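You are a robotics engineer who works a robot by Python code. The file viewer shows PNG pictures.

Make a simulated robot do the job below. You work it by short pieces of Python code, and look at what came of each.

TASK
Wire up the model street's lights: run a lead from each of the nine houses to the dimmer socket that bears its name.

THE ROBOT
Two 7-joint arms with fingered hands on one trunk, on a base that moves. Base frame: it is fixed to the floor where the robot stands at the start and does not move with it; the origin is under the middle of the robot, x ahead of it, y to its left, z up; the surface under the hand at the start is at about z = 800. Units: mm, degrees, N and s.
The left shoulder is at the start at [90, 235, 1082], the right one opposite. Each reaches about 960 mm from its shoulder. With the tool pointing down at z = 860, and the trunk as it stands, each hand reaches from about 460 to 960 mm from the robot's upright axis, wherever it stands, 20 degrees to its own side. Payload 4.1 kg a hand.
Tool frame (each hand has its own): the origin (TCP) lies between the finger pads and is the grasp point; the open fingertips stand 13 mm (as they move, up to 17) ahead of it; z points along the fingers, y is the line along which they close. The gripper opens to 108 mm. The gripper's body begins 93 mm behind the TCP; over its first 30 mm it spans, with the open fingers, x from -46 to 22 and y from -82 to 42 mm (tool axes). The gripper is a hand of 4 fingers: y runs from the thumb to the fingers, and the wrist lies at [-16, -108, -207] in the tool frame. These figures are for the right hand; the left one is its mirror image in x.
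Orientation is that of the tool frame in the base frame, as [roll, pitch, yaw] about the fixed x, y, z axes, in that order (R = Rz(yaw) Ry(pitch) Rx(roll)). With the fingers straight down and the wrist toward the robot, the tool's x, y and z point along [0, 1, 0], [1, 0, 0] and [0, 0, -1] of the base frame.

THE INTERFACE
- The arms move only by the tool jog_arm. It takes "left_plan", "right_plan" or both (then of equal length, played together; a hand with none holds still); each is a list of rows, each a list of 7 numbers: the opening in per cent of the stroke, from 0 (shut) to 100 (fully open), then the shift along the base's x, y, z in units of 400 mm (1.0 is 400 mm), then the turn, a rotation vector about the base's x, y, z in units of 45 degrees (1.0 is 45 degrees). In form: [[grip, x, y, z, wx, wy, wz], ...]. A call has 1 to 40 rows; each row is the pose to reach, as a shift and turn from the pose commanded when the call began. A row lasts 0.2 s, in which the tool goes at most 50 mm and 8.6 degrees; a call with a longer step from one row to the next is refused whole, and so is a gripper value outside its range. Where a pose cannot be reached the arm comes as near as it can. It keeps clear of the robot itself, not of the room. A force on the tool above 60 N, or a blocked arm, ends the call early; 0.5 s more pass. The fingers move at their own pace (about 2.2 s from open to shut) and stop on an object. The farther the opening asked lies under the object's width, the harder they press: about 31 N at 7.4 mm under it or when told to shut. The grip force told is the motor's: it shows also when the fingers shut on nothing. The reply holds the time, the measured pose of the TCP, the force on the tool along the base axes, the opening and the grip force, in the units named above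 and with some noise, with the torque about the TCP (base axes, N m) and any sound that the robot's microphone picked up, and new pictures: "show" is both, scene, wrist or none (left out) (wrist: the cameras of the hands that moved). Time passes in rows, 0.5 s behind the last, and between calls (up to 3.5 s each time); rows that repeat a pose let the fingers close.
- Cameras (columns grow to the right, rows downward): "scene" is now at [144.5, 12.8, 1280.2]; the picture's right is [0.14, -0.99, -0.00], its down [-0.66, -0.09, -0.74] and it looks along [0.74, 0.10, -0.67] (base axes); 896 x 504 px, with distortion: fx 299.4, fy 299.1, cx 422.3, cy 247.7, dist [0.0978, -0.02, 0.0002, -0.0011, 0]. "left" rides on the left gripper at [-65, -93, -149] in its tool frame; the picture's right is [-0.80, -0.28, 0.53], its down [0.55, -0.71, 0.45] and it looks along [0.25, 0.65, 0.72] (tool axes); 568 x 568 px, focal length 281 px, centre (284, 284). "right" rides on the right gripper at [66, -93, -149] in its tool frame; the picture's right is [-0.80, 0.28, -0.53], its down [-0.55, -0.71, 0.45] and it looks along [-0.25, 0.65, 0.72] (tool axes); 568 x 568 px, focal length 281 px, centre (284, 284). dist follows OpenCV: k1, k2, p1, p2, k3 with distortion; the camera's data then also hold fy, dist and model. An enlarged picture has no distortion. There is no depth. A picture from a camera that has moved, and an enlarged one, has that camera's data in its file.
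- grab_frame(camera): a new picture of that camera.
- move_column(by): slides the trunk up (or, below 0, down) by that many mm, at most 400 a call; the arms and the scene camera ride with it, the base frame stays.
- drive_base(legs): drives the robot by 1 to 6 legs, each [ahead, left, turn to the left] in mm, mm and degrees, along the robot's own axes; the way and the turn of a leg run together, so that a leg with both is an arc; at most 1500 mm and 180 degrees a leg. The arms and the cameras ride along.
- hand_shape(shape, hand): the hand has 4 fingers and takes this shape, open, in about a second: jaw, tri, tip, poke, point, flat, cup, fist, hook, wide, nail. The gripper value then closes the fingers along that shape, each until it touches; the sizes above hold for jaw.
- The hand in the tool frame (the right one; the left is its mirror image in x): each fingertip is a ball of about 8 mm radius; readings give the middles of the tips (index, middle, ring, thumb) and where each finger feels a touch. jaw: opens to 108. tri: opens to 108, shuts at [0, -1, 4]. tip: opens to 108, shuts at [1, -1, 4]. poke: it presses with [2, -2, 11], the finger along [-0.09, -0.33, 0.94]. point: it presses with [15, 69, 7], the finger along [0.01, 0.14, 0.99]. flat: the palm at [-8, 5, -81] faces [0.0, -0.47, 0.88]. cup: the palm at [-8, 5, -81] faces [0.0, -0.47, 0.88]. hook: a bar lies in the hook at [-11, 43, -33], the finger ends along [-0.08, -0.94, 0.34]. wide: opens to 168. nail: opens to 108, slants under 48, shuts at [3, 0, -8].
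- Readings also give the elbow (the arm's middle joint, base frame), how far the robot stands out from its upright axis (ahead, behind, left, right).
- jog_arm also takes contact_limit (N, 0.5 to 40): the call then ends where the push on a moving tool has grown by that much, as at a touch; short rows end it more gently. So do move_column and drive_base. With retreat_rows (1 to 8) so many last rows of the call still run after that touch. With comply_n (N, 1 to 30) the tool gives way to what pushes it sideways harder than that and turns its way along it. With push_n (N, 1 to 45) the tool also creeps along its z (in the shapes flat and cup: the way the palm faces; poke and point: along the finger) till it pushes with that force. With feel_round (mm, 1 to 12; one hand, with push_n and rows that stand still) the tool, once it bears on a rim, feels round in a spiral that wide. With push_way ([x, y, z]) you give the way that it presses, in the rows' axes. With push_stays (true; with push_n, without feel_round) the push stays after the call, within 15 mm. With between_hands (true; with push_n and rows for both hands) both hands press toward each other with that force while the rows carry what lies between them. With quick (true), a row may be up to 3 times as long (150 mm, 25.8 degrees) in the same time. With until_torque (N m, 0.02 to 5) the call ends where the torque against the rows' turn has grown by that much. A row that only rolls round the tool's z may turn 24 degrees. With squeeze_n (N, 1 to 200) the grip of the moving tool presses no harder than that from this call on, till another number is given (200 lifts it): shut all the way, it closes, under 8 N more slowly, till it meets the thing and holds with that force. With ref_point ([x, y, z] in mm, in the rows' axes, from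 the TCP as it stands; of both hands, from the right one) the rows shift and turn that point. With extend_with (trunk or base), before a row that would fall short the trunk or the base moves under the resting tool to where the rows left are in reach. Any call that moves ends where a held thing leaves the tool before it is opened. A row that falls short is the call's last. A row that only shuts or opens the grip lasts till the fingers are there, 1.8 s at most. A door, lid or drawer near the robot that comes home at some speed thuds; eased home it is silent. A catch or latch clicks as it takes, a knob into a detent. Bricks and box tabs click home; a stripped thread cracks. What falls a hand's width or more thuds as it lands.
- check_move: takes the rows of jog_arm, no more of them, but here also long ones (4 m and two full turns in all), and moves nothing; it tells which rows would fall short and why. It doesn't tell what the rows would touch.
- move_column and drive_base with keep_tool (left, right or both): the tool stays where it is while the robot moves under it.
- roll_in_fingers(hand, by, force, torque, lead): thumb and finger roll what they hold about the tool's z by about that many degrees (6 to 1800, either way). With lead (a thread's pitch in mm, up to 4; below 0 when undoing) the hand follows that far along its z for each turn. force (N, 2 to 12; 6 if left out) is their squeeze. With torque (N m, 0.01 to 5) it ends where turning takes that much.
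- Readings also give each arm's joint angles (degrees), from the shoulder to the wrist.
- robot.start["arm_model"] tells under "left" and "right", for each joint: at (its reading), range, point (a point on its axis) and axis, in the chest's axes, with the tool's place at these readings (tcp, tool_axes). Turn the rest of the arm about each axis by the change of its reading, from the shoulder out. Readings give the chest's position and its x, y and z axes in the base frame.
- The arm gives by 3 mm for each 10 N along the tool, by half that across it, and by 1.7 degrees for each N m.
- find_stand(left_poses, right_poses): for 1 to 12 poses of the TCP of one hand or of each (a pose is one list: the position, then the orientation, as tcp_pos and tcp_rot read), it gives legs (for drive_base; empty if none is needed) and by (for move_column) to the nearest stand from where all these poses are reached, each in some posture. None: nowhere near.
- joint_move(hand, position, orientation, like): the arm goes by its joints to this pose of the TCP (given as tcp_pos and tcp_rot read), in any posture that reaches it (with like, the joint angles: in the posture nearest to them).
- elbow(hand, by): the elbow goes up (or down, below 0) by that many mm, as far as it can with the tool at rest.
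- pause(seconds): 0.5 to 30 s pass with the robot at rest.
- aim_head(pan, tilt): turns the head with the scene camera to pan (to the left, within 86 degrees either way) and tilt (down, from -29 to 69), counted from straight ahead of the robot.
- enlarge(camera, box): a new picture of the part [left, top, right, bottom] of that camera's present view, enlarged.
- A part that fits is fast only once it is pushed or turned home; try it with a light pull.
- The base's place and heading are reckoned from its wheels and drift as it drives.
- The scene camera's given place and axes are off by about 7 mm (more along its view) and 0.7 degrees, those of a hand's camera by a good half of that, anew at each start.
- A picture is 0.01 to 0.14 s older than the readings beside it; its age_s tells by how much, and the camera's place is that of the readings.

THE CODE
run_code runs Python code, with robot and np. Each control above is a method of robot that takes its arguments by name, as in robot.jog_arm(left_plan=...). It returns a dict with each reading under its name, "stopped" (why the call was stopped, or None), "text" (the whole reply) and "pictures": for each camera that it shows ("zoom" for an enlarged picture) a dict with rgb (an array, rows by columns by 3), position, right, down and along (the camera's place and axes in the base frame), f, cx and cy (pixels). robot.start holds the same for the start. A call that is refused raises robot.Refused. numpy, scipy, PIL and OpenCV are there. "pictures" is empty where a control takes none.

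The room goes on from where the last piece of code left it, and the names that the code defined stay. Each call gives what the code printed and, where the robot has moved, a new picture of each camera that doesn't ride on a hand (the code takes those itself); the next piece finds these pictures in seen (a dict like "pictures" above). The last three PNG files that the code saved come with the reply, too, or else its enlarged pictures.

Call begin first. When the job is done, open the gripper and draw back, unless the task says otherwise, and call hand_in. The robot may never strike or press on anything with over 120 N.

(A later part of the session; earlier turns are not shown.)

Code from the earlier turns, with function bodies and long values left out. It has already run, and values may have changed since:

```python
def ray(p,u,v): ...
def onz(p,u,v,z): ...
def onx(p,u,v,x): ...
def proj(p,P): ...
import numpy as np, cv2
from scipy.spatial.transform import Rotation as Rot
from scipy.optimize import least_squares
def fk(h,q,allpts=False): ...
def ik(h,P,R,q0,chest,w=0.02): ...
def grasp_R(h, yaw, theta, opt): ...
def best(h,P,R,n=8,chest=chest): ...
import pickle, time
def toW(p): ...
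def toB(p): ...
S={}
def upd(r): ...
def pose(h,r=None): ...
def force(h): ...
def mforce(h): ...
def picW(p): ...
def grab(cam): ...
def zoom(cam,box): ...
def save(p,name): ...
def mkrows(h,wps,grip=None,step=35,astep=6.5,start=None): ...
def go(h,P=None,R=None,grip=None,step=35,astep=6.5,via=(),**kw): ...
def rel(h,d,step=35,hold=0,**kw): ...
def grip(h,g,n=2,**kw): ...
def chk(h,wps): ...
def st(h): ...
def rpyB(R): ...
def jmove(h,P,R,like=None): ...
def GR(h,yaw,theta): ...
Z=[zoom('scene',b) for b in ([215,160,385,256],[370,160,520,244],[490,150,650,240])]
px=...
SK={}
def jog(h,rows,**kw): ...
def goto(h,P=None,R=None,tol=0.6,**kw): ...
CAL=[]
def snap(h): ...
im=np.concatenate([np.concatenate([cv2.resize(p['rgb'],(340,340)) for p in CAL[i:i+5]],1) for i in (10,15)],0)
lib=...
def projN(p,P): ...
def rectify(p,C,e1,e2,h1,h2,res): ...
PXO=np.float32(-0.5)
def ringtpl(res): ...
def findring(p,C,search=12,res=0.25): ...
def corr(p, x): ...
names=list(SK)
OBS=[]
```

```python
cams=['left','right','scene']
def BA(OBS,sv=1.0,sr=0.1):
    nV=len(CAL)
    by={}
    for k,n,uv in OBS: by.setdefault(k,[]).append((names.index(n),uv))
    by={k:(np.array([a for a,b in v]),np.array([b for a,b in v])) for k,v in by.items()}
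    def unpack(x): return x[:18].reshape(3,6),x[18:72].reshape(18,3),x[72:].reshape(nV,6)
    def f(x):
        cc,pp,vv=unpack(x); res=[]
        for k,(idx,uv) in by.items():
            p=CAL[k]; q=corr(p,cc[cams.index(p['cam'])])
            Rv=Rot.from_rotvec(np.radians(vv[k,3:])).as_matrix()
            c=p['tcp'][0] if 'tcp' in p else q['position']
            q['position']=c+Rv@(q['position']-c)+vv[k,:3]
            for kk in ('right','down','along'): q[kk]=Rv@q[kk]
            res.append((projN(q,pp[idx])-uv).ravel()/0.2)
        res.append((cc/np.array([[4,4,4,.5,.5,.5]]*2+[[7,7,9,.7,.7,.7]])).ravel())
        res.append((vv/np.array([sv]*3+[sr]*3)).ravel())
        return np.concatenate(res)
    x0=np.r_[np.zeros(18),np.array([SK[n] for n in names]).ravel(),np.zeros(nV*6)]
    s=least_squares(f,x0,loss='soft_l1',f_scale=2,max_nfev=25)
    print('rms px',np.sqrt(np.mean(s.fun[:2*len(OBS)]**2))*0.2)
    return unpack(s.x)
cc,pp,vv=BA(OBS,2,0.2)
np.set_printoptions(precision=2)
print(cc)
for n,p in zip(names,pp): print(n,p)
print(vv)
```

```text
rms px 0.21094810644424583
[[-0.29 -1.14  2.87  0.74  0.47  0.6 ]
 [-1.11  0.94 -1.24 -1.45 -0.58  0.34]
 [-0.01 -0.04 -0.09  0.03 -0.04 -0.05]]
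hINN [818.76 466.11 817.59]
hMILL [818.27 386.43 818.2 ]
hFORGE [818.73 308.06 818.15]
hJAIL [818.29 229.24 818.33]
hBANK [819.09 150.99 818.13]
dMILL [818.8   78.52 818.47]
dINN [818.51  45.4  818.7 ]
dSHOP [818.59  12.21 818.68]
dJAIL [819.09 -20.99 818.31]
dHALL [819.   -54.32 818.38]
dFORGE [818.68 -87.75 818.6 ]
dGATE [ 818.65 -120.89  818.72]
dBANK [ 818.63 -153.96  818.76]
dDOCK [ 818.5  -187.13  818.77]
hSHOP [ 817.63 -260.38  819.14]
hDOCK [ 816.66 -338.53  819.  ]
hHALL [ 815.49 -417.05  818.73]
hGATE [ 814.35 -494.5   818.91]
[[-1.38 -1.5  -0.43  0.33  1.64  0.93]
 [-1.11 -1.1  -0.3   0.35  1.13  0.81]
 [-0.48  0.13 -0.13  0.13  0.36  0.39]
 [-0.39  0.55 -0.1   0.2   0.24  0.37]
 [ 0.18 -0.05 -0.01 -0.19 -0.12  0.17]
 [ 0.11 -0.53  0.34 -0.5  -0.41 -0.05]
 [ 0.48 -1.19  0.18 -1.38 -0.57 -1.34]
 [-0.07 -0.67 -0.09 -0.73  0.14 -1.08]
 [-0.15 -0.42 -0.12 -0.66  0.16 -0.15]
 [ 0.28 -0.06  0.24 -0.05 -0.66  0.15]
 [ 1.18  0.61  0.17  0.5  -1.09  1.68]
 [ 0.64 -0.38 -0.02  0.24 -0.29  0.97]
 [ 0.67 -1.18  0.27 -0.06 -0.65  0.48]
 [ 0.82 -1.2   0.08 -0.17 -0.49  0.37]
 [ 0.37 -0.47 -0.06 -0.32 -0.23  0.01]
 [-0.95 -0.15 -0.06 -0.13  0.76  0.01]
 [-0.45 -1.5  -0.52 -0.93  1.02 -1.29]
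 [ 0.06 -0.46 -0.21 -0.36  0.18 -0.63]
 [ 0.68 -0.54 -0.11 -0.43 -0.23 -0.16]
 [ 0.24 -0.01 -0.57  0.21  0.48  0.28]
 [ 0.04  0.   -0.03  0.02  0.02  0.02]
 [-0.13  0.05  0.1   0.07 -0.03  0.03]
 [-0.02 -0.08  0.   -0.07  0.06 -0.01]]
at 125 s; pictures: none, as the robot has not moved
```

```python
print({k:v for k,v in CAL[0].items() if k not in('rgb',)})
def BA(OBS,sv=1.0,sr=0.1,sf=1e-3):
    nV=len(CAL)
    by={}
    for k,n,uv in OBS: by.setdefault(k,[]).append((names.index(n),uv))
    by={k:(np.array([a for a,b in v]),np.array([b for a,b in v])) for k,v in by.items()}
    def unpack(x): return x[:24].reshape(3,8),x[24:78].reshape(18,3),x[78:].reshape(nV,6)
    def f(x):
        cc,pp,vv=unpack(x); res=[]
        for k,(idx,uv) in by.items():
            p=CAL[k]; c6=cc[cams.index(p['cam'])]; q=corr(p,c6)
            q['f']=p['f']*(1+c6[6]/100); q['fy']=p.get('fy',p['f'])*(1+c6[6]/100)
            q['dist']=np.array(p.get('dist',np.zeros(5)))+np.array([c6[7]/100,0,0,0,0])
            Rv=Rot.from_rotvec(np.radians(vv[k,3:])).as_matrix()
            c=p['tcp'][0] if 'tcp' in p else q['position']
            q['position']=c+Rv@(q['position']-c)+vv[k,:3]
            for kk in ('right','down','along'): q[kk]=Rv@q[kk]
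            res.append((projN(q,pp[idx])-uv).ravel()/0.15)
        res.append((cc/np.array([[4,4,4,.5,.5,.5,sf,sf]]*2+[[7,7,9,.7,.7,.7,sf,sf]])).ravel())
        res.append((vv/np.array([sv]*3+[sr]*3)).ravel())
        return np.concatenate(res)
    x0=np.r_[np.zeros(24),np.array([SK[n] for n in names]).ravel(),np.zeros(nV*6)]
    s=least_squares(f,x0,method='lm',max_nfev=4000)
    print('rms px',np.sqrt(np.mean(s.fun[:2*len(OBS)]**2))*0.15,s.cost)
    return unpack(s.x)
cc,pp,vv=BA(OBS,1.5,0.15,1.0)
print(cc)
for n,p in zip(names,pp): print(n,p)
print(vv)
```

```text
{'position': array([ 583.51, -490.5 ,  976.5 ]), 'right': array([0.35, 0.28, 0.89]), 'down': array([ 0.71, -0.71, -0.06]), 'along': array([ 0.61,  0.65, -0.45]), 'f': 280.9, 'cx': 284.0, 'cy': 284.0, 'age_s': 0.033, 'tcp': (array([ 721.54, -398.06,  889.6 ]), array([[-0.82,  0.  ,  0.57],
       [ 0.  ,  1.  ,  0.  ],
       [-0.57,  0.01, -0.82]])), 'cam': 'right'}
rms px 0.03634764714348705 19.145604369798146
[[ 1.25  0.91  0.74 -0.25  0.11  0.12  0.12 -0.  ]
 [-0.99 -0.    2.19 -0.04 -0.2  -0.33 -0.07  0.02]
 [-1.98  1.34  2.27  0.22 -0.51 -0.49 -0.04 -0.07]]
hINN [809.31 470.61 822.01]
hMILL [810.74 392.83 821.66]
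hFORGE [812.13 314.92 821.5 ]
hJAIL [813.43 237.04 821.16]
hBANK [814.79 159.02 821.18]
dMILL [815.91  87.19 821.07]
dINN [816.43  54.12 821.09]
dSHOP [817.02  21.09 821.02]
dJAIL [817.65 -11.92 820.89]
dHALL [818.06 -44.88 820.98]
dFORGE [818.66 -77.87 820.93]
dGATE [ 819.24 -110.89  820.87]
dBANK [ 819.83 -143.87  820.86]
dDOCK [ 820.42 -176.86  820.7 ]
hSHOP [ 820.8  -250.46  820.63]
hDOCK [ 820.69 -328.6   820.48]
hHALL [ 820.42 -406.75  820.38]
hGATE [ 820.4  -484.84  820.18]
[[ 0.05 -0.24 -1.11 -0.05  0.02  0.  ]
 [-0.56  0.01 -0.18  0.02  0.01 -0.02]
 [ 0.47  0.85  0.35  0.03 -0.01  0.06]
 [-0.5   0.93  0.39  0.05 -0.   -0.  ]
 [ 0.24 -0.56 -0.68 -0.    0.01 -0.04]
 [-0.84  0.37  0.47  0.01 -0.   -0.02]
 [-0.28 -0.48 -0.44  0.01  0.01 -0.02]
 [ 0.09  0.09  0.13  0.   -0.01  0.  ]
 [-0.28 -0.29  1.    0.03 -0.03  0.02]
 [ 0.11  0.05 -0.13 -0.1   0.    0.09]
 [ 1.09  0.97 -0.31 -0.02 -0.01  0.06]
 [-0.92 -0.   -0.76  0.06  0.02 -0.02]
 [ 0.41 -0.73  0.64  0.   -0.02 -0.03]
 [ 0.82  0.6   1.24  0.05 -0.03  0.01]
 [ 0.73 -0.57  0.89 -0.04 -0.04 -0.04]
 [-0.78  1.17 -0.58  0.03  0.02  0.08]
 [-0.03 -0.98 -0.65 -0.01  0.01  0.01]
 [ 0.76 -0.36 -0.26  0.07 -0.   -0.07]
 [ 0.7  -0.48  0.25 -0.09 -0.02 -0.04]
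 [-1.11 -0.55 -0.19 -0.02  0.03  0.03]
 [ 0.    0.2  -0.04 -0.    0.    0.01]
 [ 0.05  0.17  0.03  0.04 -0.01  0.02]
 [-0.21 -0.18 -0.06 -0.03  0.02  0.01]]
at 125 s; pictures: none, as the robot has not moved
```

```python
CC=dict(zip(cams,cc)); SK=dict(zip(names,pp))
pickle.dump((CC,SK),open('cal.pkl','wb'))
def fix(p,cam):
    c=CC[cam]; q=corr(p,c); q['f']=p['f']*(1+c[6]/100)
    if 'fy' in p: q['fy']=p['fy']*(1+c[6]/100)
    q['cam']=cam
    return q
def G(cam): return fix(grab(cam),cam)
def ZM(cam,box): return fix(zoom(cam,box),cam)
def ZP(cam,P,half,base=None):
    # enlarged picture about the point P, half = half width in px of the plain picture
    p=base or G(cam); u,v=projN(p,P); H,Wd=p['rgb'].shape[:2]
    hv=half*H/Wd
    u=np.clip(u,half,Wd-half); v=np.clip(v,hv,H-hv)
    return ZM(cam,[u-half,v-hv,u+half,v+hv])
def gridview(p,h,e1,e2,c,h1,h2,res=0.25,step=20):
    P,R=pose(h)
    im=rectify(p,P+R@np.array(c,float),R@np.array(e1,float),R@np.array(e2,float),h1,h2,res).copy()
    c1=np.dot(c,e1);c2=np.dot(c,e2)
    for a in np.arange(-300,300,step):
        x=int((a-c1+h1)/res); y=int((a-c2+h2)/res)
        if 0<=x<im.shape[1]: cv2.line(im,(x,0),(x,im.shape[0]),(0,255,0) if a else (255,0,0),1); cv2.putText(im,str(a),(x+2,12),0,0.4,(255,255,0))
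        if 0<=y<im.shape[0]: cv2.line(im,(0,y),(im.shape[1],y),(0,255,0) if a else (255,0,0),1); cv2.putText(im,str(a),(2,y-2),0,0.4,(255,255,0))
    return im
go('left',[640,80,1000],GR('left',0,-10),grip=22); st('left')
P,R=pose('left'); z=ZP('scene',P+R@np.array([0,0,-60.]),110)
save(gridview(z,'left',[0,1,0],[0,0,1],[0,-10,-50],90,80),'a.png')
go('left',[640,60,1000],GR('left',90,0)); st('left')
P,R=pose('left'); z=ZP('scene',P+R@np.array([0,0,-60.]),110)
save(gridview(z,'left',[-1,0,0],[0,0,1],[0,0,-50],90,80),'b.png')
```

```text
left P [642.6   79.36 999.7 ] z [-18.   0. -98.] y [  -0. -100.   -0.] F [ 0.05 -0.13 -0.3 ] open 20.7 0.1 q [ 94.  52. -73.  84. 132. -72. -36.] elb [ 423.  401. 1190.] chest z 1078.5
left P [ 638.72   61.7  1001.5 ] z [   0.    0. -100.] y [100.   0.   0.] F [-0.67 -0.03 -0.8 ] open 20.7 0.1 q [ 117.   54. -104.  120.   71.  -63.   98.] elb [ 385.  380. 1300.] chest z 1078.4
at 131 s; pictures: scene, a.png, b.png
```

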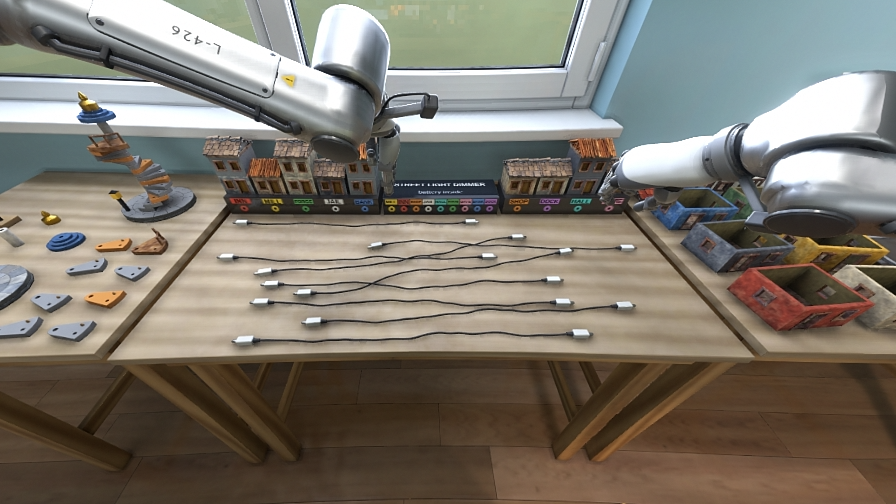

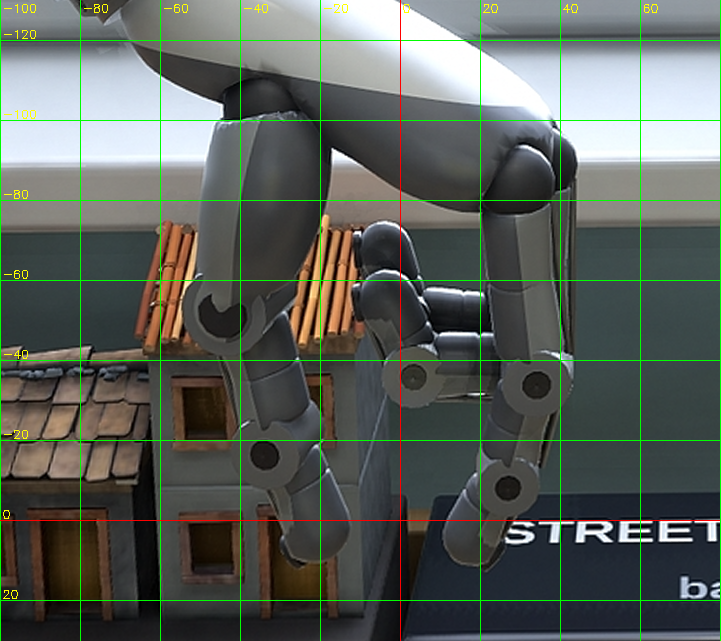

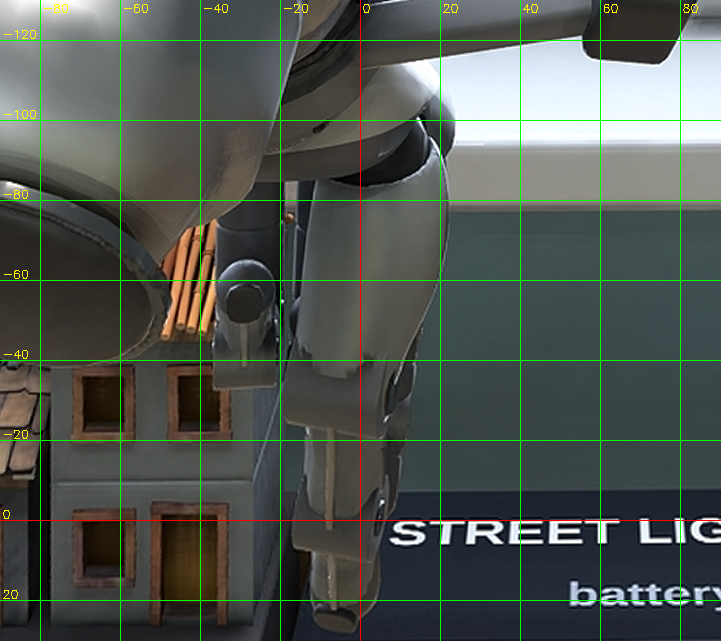

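```python
sc=G('scene'); Pp=onz(sc,240,221,809); print(Pp)
PV=[]
go('left',[700,440,900],GR('left',90,35)); st('left'); upd(robot.pause(seconds=.5))
PV.append(ZP('left',Pp,47)); PV[-1]['tcp']=pose('left')
go('left',[720,560,880],GR('left',60,35)); st('left'); upd(robot.pause(seconds=.5))
PV.append(ZP('left',Pp,47)); PV[-1]['tcp']=pose('left')
go('left',[745,380,860],GR('left',0,40)); st('left'); upd(robot.pause(seconds=.5))
PV.append(ZP('left',Pp,60)); PV[-1]['tcp']=pose('left')
for i,p in enumerate(PV): save(p,f'z{i}.png'); print(p['rgb'].shape,p['f'],p['position'])
```

```text
[771.02 469.03 809.  ]
left P [702.72 439.02 897.6 ] z [ -0.  57. -82.] y [100.  -0.  -1.] F [-0.22 -0.01 -0.2 ] open 20.7 0.1 q [ 103.   72. -123.  108.   45.  -62.   66.] elb [ 330.  500. 1228.] chest z 1077.8
left P [719.19 559.34 882.6 ] z [ 29.  49. -82.] y [ 86. -50.   0.] F [-0.79 -0.3   0.7 ] open 20.7 0.0 q [  96.   85. -126.   95.   39.  -18.   36.] elb [ 259.  557. 1204.] chest z 1077.8
left P [743.72 381.68 858.1 ] z [ 65.  -0. -76.] y [  -0. -100.   -0.] F [-0.14  0.17  0.3 ] open 20.7 0.1 q [  94.   74. -130.   85.   23.   30.   15.] elb [ 318.  527. 1189.] chest z 1078.5
(568, 568, 3) 1699.5861565817586 [608.22 301.56 980.71]
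(568, 568, 3) 1699.5861565817586 [569.6  487.12 964.8 ]
(568, 568, 3) 1331.3341457477259 [597.85 475.94 928.47]
at 140 s; pictures: scene, z0.png, z1.png, z2.png
```

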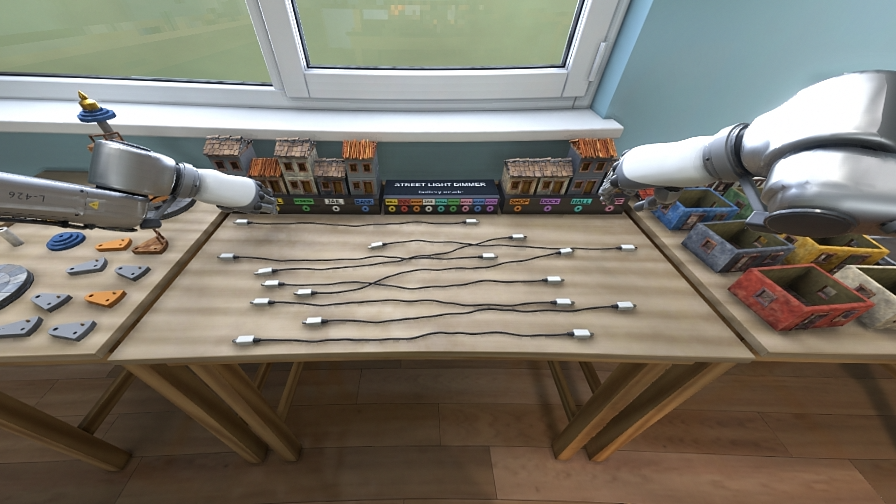

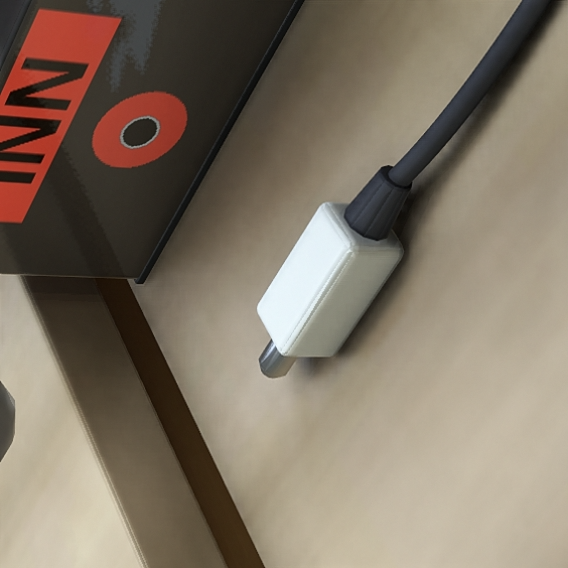

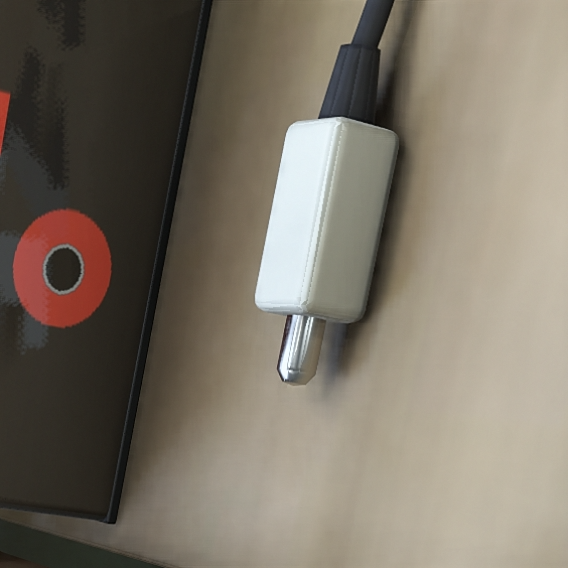

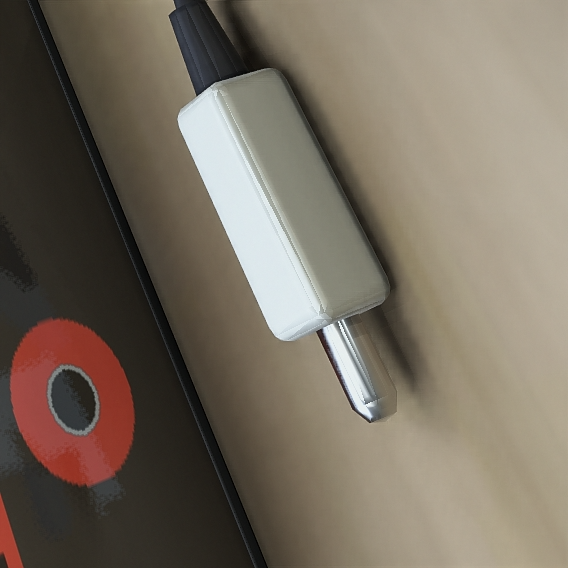

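```python
def tri(rays):
    A=np.zeros((3,3));b=np.zeros(3)
    for o,d in rays:
        M=np.eye(3)-np.outer(d,d);A+=M;b+=M@o
    P=np.linalg.solve(A,b)
    return P,[float(np.linalg.norm(np.cross(P-o,d))) for o,d in rays]
PVc=[]
for p in PV:
    f=findring(p,SK['hINN'],search=4); print(f)
    o,d=ray(p,*f[0]); e=SK['hINN']-o; e=e-d*(e@d); q=dict(p); q['position']=o+e; PVc.append(q); print(e)
pts=dict(tfr=[(324,201),(289,121),(176,112)],tnr=[(355,244),(341,116),(215,79)],tnf=[(283,358),(305,313),(330,323)],tff=[(256,309),(254,308),(283,344)],bnr=[(406,251),(401,133),(278,66)],bnf=[(334,357),(361,324),(392,299)],tip=[(270,373),(295,384),(378,420)],rel=[(397,177),(361,46),(187,8)])
for n,l in pts.items(): print(n,*tri([ray(p,*uv) for p,uv in zip(PVc,l)]))
print(tri([ray(PVc[0],143,285),ray(PVc[1],115,523)]))
```

```text
(array([139.44, 131.08]), 0.9594709873199463, array([809.31, 470.4 , 820.97]))
[0.28 0.44 0.82]
(array([ 62.48, 269.  ]), 0.9564614295959473, array([809.31, 470.13, 822.58]))
[-0.22  0.5  -0.44]
(array([ 72.5 , 399.38]), 0.9515039324760437, array([809.31, 471.09, 822.37]))
[-0.15 -0.47 -0.28]
tfr [769.08 448.19 814.39] [0.05572292612980437, 0.24831031762691425, 0.3006495623905318]
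tnr [759.12 447.72 813.71] [0.15097793333672777, 0.33480131689595954, 0.4775714931727454]
tnf [758.26 473.57 813.7 ] [0.008123080937638588, 0.0699957105224555, 0.06292230984458407]
tff [769.07 473.59 813.81] [0.10625280753212059, 0.2762001537392153, 0.3526062018959837]
bnr [758.5  448.1  803.93] [0.016662911000410313, 0.10665627535084615, 0.12222475140665416]
bnf [758.62 473.48 803.57] [0.33861955927716425, 0.07032856041456405, 0.29699333093540575]
tip [762.98 482.79 809.36] [0.2937971615236565, 0.16242889530730173, 0.44420272908619424]
rel [764.04 437.69 809.13] [0.013066260574423085, 0.10172878825708576, 0.11051727254570791]
(array([808.14, 509.17, 803.76]), [0.08185348576410413, 0.08185348576431747])
at 140 s; pictures: none, as the robot has not moved
```

```python
lib=r'''
ZT=803.3
def Rz(a): return Rot.from_euler('z',a,degrees=True).as_matrix()
GP=np.array([0,-0.5,3.5])
def GRr(h,yaw,theta,roll=2.0):
    R=GR(h,yaw,theta); d=Rz(yaw)[:,0]
    for s in (1,-1):
        Q=Rot.from_rotvec(d*np.radians(roll*s)).as_matrix()@R
        if Q[2,1]*roll>=0: return Q
def plugmodel():
    L=[];a=5.5
    for sy in(-1,1):
        for sz in(-1,1): L.append([(-13,sy*a,sz*a),(13,sy*a,sz*a)])
    for sx in(-13,13):
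        c=[(sx,-a,-a),(sx,a,-a),(sx,a,a),(sx,-a,a)]
        L+= [[c[i],c[(i+1)%4]] for i in range(4)]
    L.append([(13,0,0),(22.5,0,0)]);L.append([(-13,0,0),(-23,0,0)])
    return np.array(L,float)
PM=plugmodel()
def overlay(p,plugs=(),pts=(),im=None):
    im=p['rgb'].copy() if im is None else im
    for C,R in plugs:
        for a,b in projN(p,PM@R.T+C)-0.5:
            cv2.line(im,tuple(int(x*8) for x in a),tuple(int(x*8) for x in b),(255,0,255),1,cv2.LINE_AA,3)
    for P in pts:
        u=projN(p,P)-0.5; cv2.circle(im,(int(u[0]*8),int(u[1]*8)),24,(0,255,0),1,cv2.LINE_AA,3)
    return im
def tips(h):
    P,R=pose(h); t=np.array(S[h+'_fingertips']); return [P+R@t[0],P+R@t[3]]
def hcat(ims,H=None):
    H=H or max(i.shape[0] for i in ims)
    return np.concatenate([cv2.resize(i,(int(i.shape[1]*H/i.shape[0]),H),interpolation=cv2.INTER_AREA) for i in ims],1)
def extra():
    return [l for l in S['text'].split('\n') if 'touch' in l or 'feel' in l]
'''
open('lib4.py','w').write(lib); exec(lib)
h='left'; C=np.array([763.8,460.8,808.8]); yaw=90.5
Rg=GRr(h,yaw,35)
go(h,[700,440,900],Rg,grip=20)
goto(h,C+[-2,0,25]-Rg@GP,Rg); st(h); print(tips(h),S['left_fingertips'])
a=ZP(h,C+[0,0,10],70); b=ZP('scene',C+[0,0,20],75)
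save(hcat([overlay(p,[(C,Rz(yaw))],tips(h)) for p in (a,b)]),'a.png')
```

```text
left P [762.03 459.51 835.8 ] z [  3.  57. -82.] y [100.   1.   4.] F [-0.15  0.4   0.6 ] open 20.2 0.1 q [  83.   67. -105.   93.   38.  -60.   61.] elb [ 359.  503. 1135.] chest z 1075.4
[array([780.13, 463.11, 832.93]), array([741.8 , 462.49, 832.94])] [[0.8, 18.0, 4.9], [9.5, -4.1, -50.7], [27.2, -7.3, -59.9], [1.4, -20.3, 3.5]]
at 146 s; pictures: scene, a.png
```

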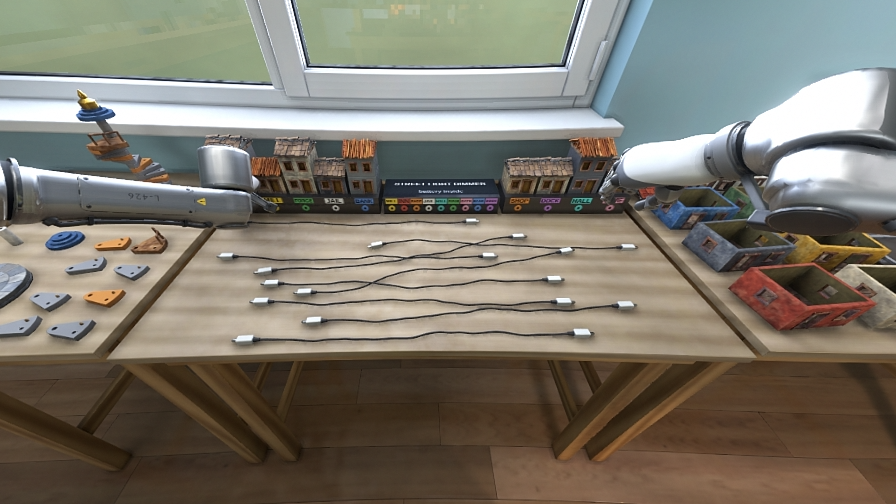

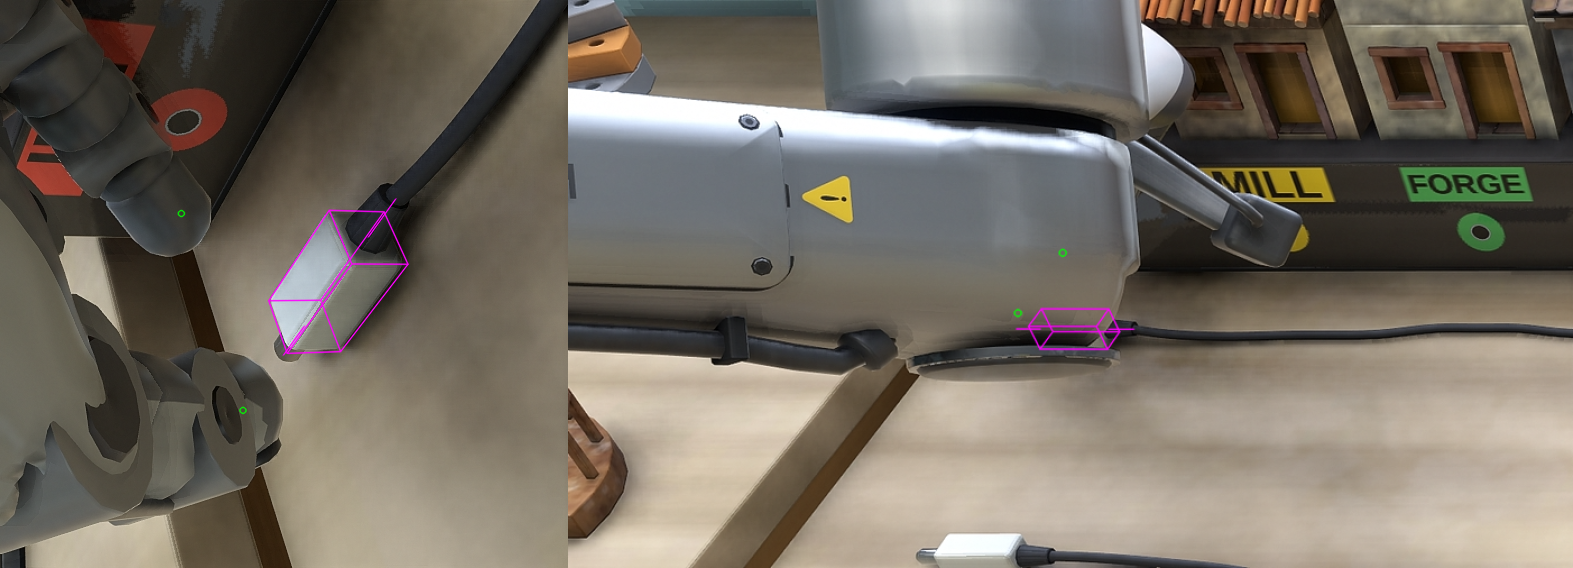

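```python
r=rel(h,[0,-1,-17],step=6,contact_limit=3); st(h); print(tips(h))
r=rel(h,[0,0,-8],step=1,contact_limit=2.5); st(h); print(tips(h)); print(r['text'])
a=ZP(h,C+[0,0,10],70)
save(overlay(a,[(C,Rz(yaw))],tips(h)),'a.png')
```

```text
left P [762.06 458.84 819.1 ] z [  3.  57. -82.] y [100.   1.   4.] F [-0.1   0.26 -0.9 ] open 20.2 0.0 q [  81.   66. -105.   92.   37.  -60.   62.] elb [ 362.  497. 1123.] chest z 1075.4
[array([780.16, 462.41, 816.23]), array([741.83, 461.86, 816.24])]
STOPPED left stopped in row 8 (left hand): the force on the tool changed by as much as was asked; the commanded pose now lies on the row's line, as far along as the tool got
left P [762.84 457.17 814.7 ] z [  3.  57. -82.] y [100.   1.   4.] F [0.13 0.05 0.4 ] open 20.2 0.1 q [  81.   65. -105.   92.   36.  -59.   63.] elb [ 366.  497. 1124.] chest z 1075.3
[array([780.95, 460.74, 811.83]), array([742.62, 460.19, 811.84])]
clock: 149.2
left_tcp_pos: [631.3, 519.2, 814.7]
left_tcp_rot: [177.3, -34.8, 116.1]
left_wrist_force: [0.1, 0.1, 0.4]
left_ft_torque: [0.01, 0.0, 0.01]
left_opening: 20.2
left_finger_force: 0.1
left_shape: tip
left_fingertips: [[0.8, 18.0, 4.9], [9.5, -4.1, -50.7], [27.2, -7.3, -59.9], [1.4, -20.3, 3.5]]
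left_touch: [-, -, -, [-3.1, -23.2, 13.1]]
left_joint angles: [80.8, 65.3, -105.0, 91.6, 36.2, -59.4, 62.6]
left_elbow: [252.9, 392.6, 1123.5]
right_tcp_pos: [812.7, -283.3, 980.3]
right_tcp_rot: [-179.9, 34.8, 174.2]
right_wrist_force: [-0.9, -0.2, 0.1]
right_ft_torque: [0.01, -0.02, 0.03]
right_opening: 26.3
right_finger_force: 0.1
right_shape: tip
right_fingertips: [[0.1, 20.8, 3.4], [-9.3, -3.9, -49.8], [-27.1, -7.6, -59.1], [-1.1, -22.4, 2.6]]
right_joint angles: [69.2, 97.7, -68.0, 134.1, 63.7, -40.1, -0.4]
right_elbow: [535.7, -684.2, 1176.1]
left joints allow a turn about the tool's z of: [100.0, -110.0]
trunk travel left (down, up): [-583.0, 357.0]
robot x, y, heading: [122.8, -210.5, 24.2]
stands out: [808.0, 289.0, 586.0, 678.0]
chest position: [127.6, -212.4, 1075.3]
chest axes: [[0.9118, 0.4106, -0.0038], [-0.4106, 0.9118, 0.0003], [0.0036, 0.0013, 1.0]]
head pan, tilt: [-0.1, 42.1]
stopped in row 8 (left hand): the force on the tool changed by as much as was asked; the commanded pose now lies on the row's line, as far along as the tool got
at 149 s; pictures: scene, a.png
```

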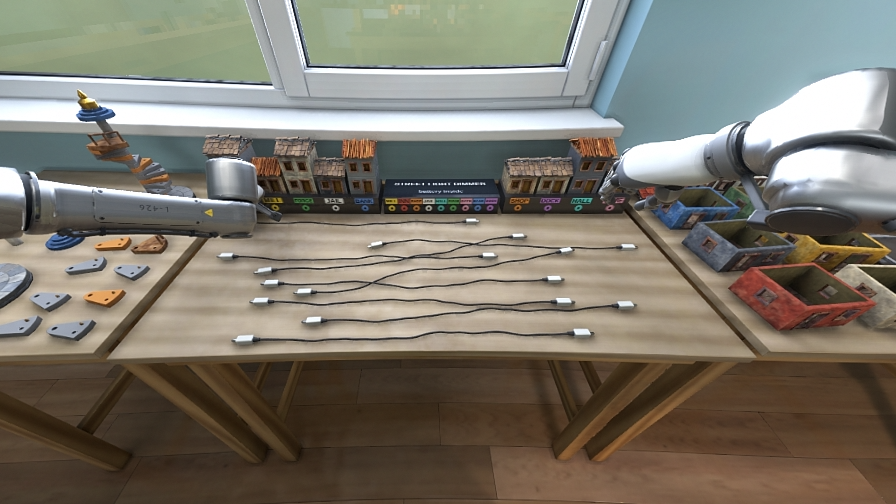

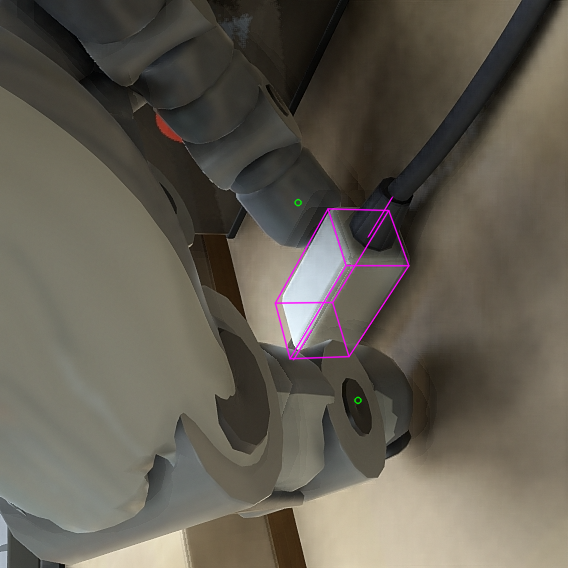

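```python
r=grip(h,0,n=4,squeeze_n=15); st(h); print(tips(h),S['left_fingertips'],S.get('left_touch'))
a=ZP(h,C+[0,0,5],47); a=overlay(a,[],tips(h))
r=rel(h,[-15,0,25],step=8); st(h); print(tips(h),S['left_fingertips'],S.get('left_touch'))
P,R=pose(h)
b=ZP(h,P+R@GP+[0,0,2],47); b=overlay(b,[],tips(h))
save(hcat([a,b]),'a.png')
```

```text
left P [762.84 457.17 814.8 ] z [  3.  57. -82.] y [100.   1.   4.] F [-0.23 -0.99  1.  ] open 6.6 7.0 q [  81.   65. -105.   92.   36.  -59.   63.] elb [ 366.  497. 1124.] chest z 1075.4
[array([772.49, 459.12, 810.88]), array([749.8 , 458.95, 812.67])] [[-0.9, 9.5, 4.6], [8.9, -4.5, -61.4], [27.3, -6.1, -68.9], [0.6, -13.1, 2.4]] [[-0.9, 5.6, 4.2], None, None, [-0.9, -8.5, 3.9]]
left P [746.85 458.66 838.3 ] z [  3.  57. -82.] y [100.   1.   4.] F [ 0.38  0.6  -0.1 ] open 6.6 6.0 q [  82.   69. -104.   96.   37.  -62.   62.] elb [ 349.  511. 1134.] chest z 1075.4
[array([756.49, 460.61, 834.38]), array([733.81, 460.44, 836.17])] [[-0.9, 9.5, 4.6], [9.6, -2.8, -62.3], [27.2, -5.3, -70.4], [0.6, -13.1, 2.4]] [[-1.2, 6.2, 4.2], None, None, [-0.4, -7.1, 3.8]]
at 152 s; pictures: scene, a.png
```

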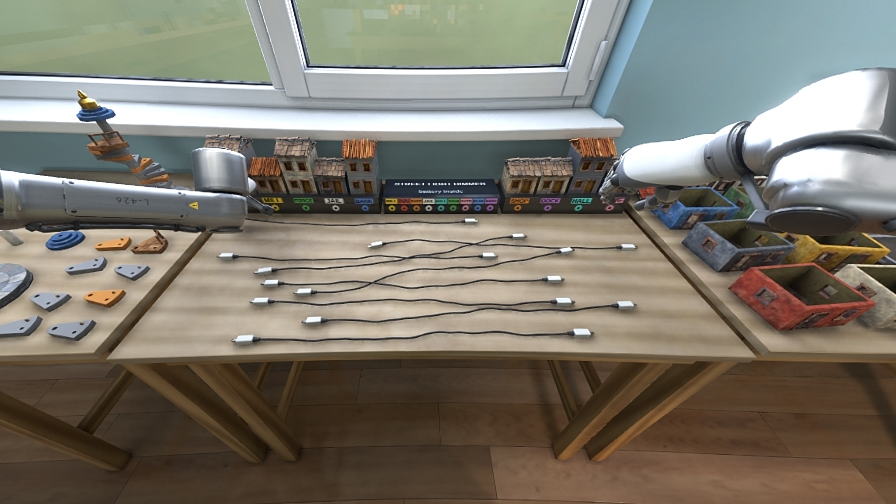

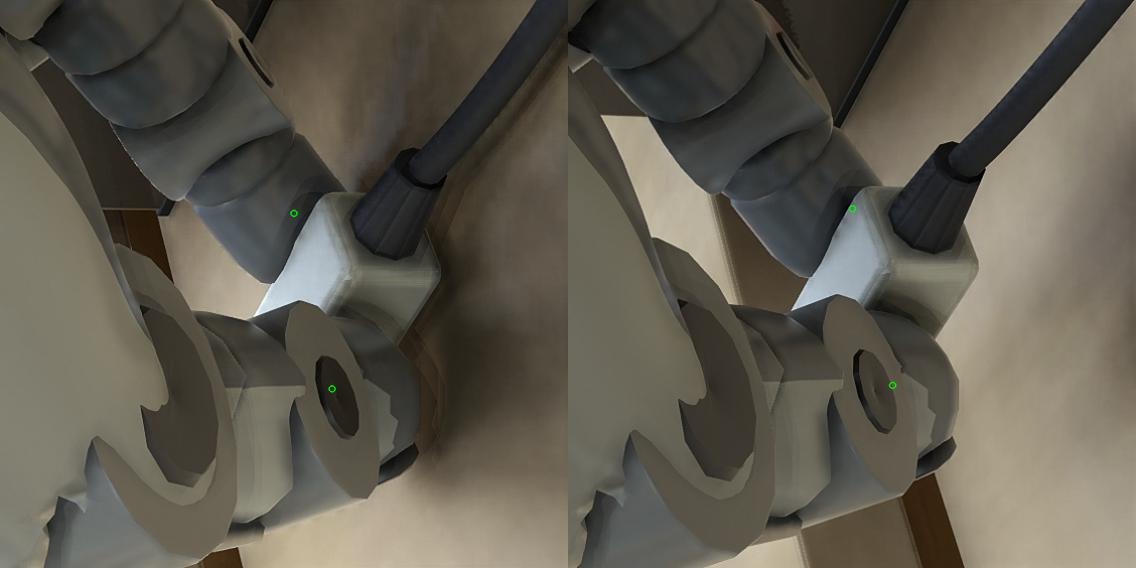

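```python
CT={}
for cam in ('left','right'):
    L=[]
    for p in CAL:
        if p['cam']==cam:
            P,R=p['tcp']; L.append(np.r_[R.T@(p['position']-P),(R.T@np.c_[p['right'],p['down'],p['along']]).T.ravel()])
    L=np.array(L); print(cam,L.mean(0),L.std(0)[:3])
    m=L.mean(0); CT[cam]=dict(position=m[:3],right=m[3:6],down=m[6:9],along=m[9:12])
def intool(p,h):
    q=dict(p); q.update(CT[h]); q=corr(q,CC[h]); return q
h='left'
Rg=GRr(h,1,35)
go(h,[725,450,860],step=15)
go(h,np.array([750,470,835])-Rg@GP,Rg,step=15,astep=5); st(h); print(S['left_fingertips'],S.get('left_touch'))
upd(robot.pause(seconds=.5))
P,R=pose(h)
a=ZM(h,[250,290,344,384]); b=ZP('scene',P+[20,0,0],75)
save(hcat([a['rgb'],b['rgb']]),'a.png')
```

```text
left [ -65.62  -93.24 -148.86   -0.8    -0.28    0.53    0.55   -0.71    0.45    0.25    0.65    0.72] [0.96 1.03 1.27]
right [  64.87  -93.28 -148.81   -0.8     0.28   -0.53   -0.55   -0.71    0.45   -0.25    0.65    0.72] [0.73 0.95 0.85]
left P [747.44 467.05 836.6 ] z [ 57.  -1. -82.] y [   2. -100.    3.] F [ 0.47 -0.65  1.3 ] open 6.2 6.9 q [  85.   73. -126.   64.   15.   48.   25.] elb [ 328.  530. 1142.] chest z 1073.9
[[-0.9, 9.5, 4.6], [9.6, -2.8, -62.3], [27.2, -5.3, -70.4], [0.6, -13.1, 2.4]] [[-1.3, 5.2, 3.7], None, None, [-0.1, -7.1, 4.0]]
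at 158 s; pictures: scene, a.png
```

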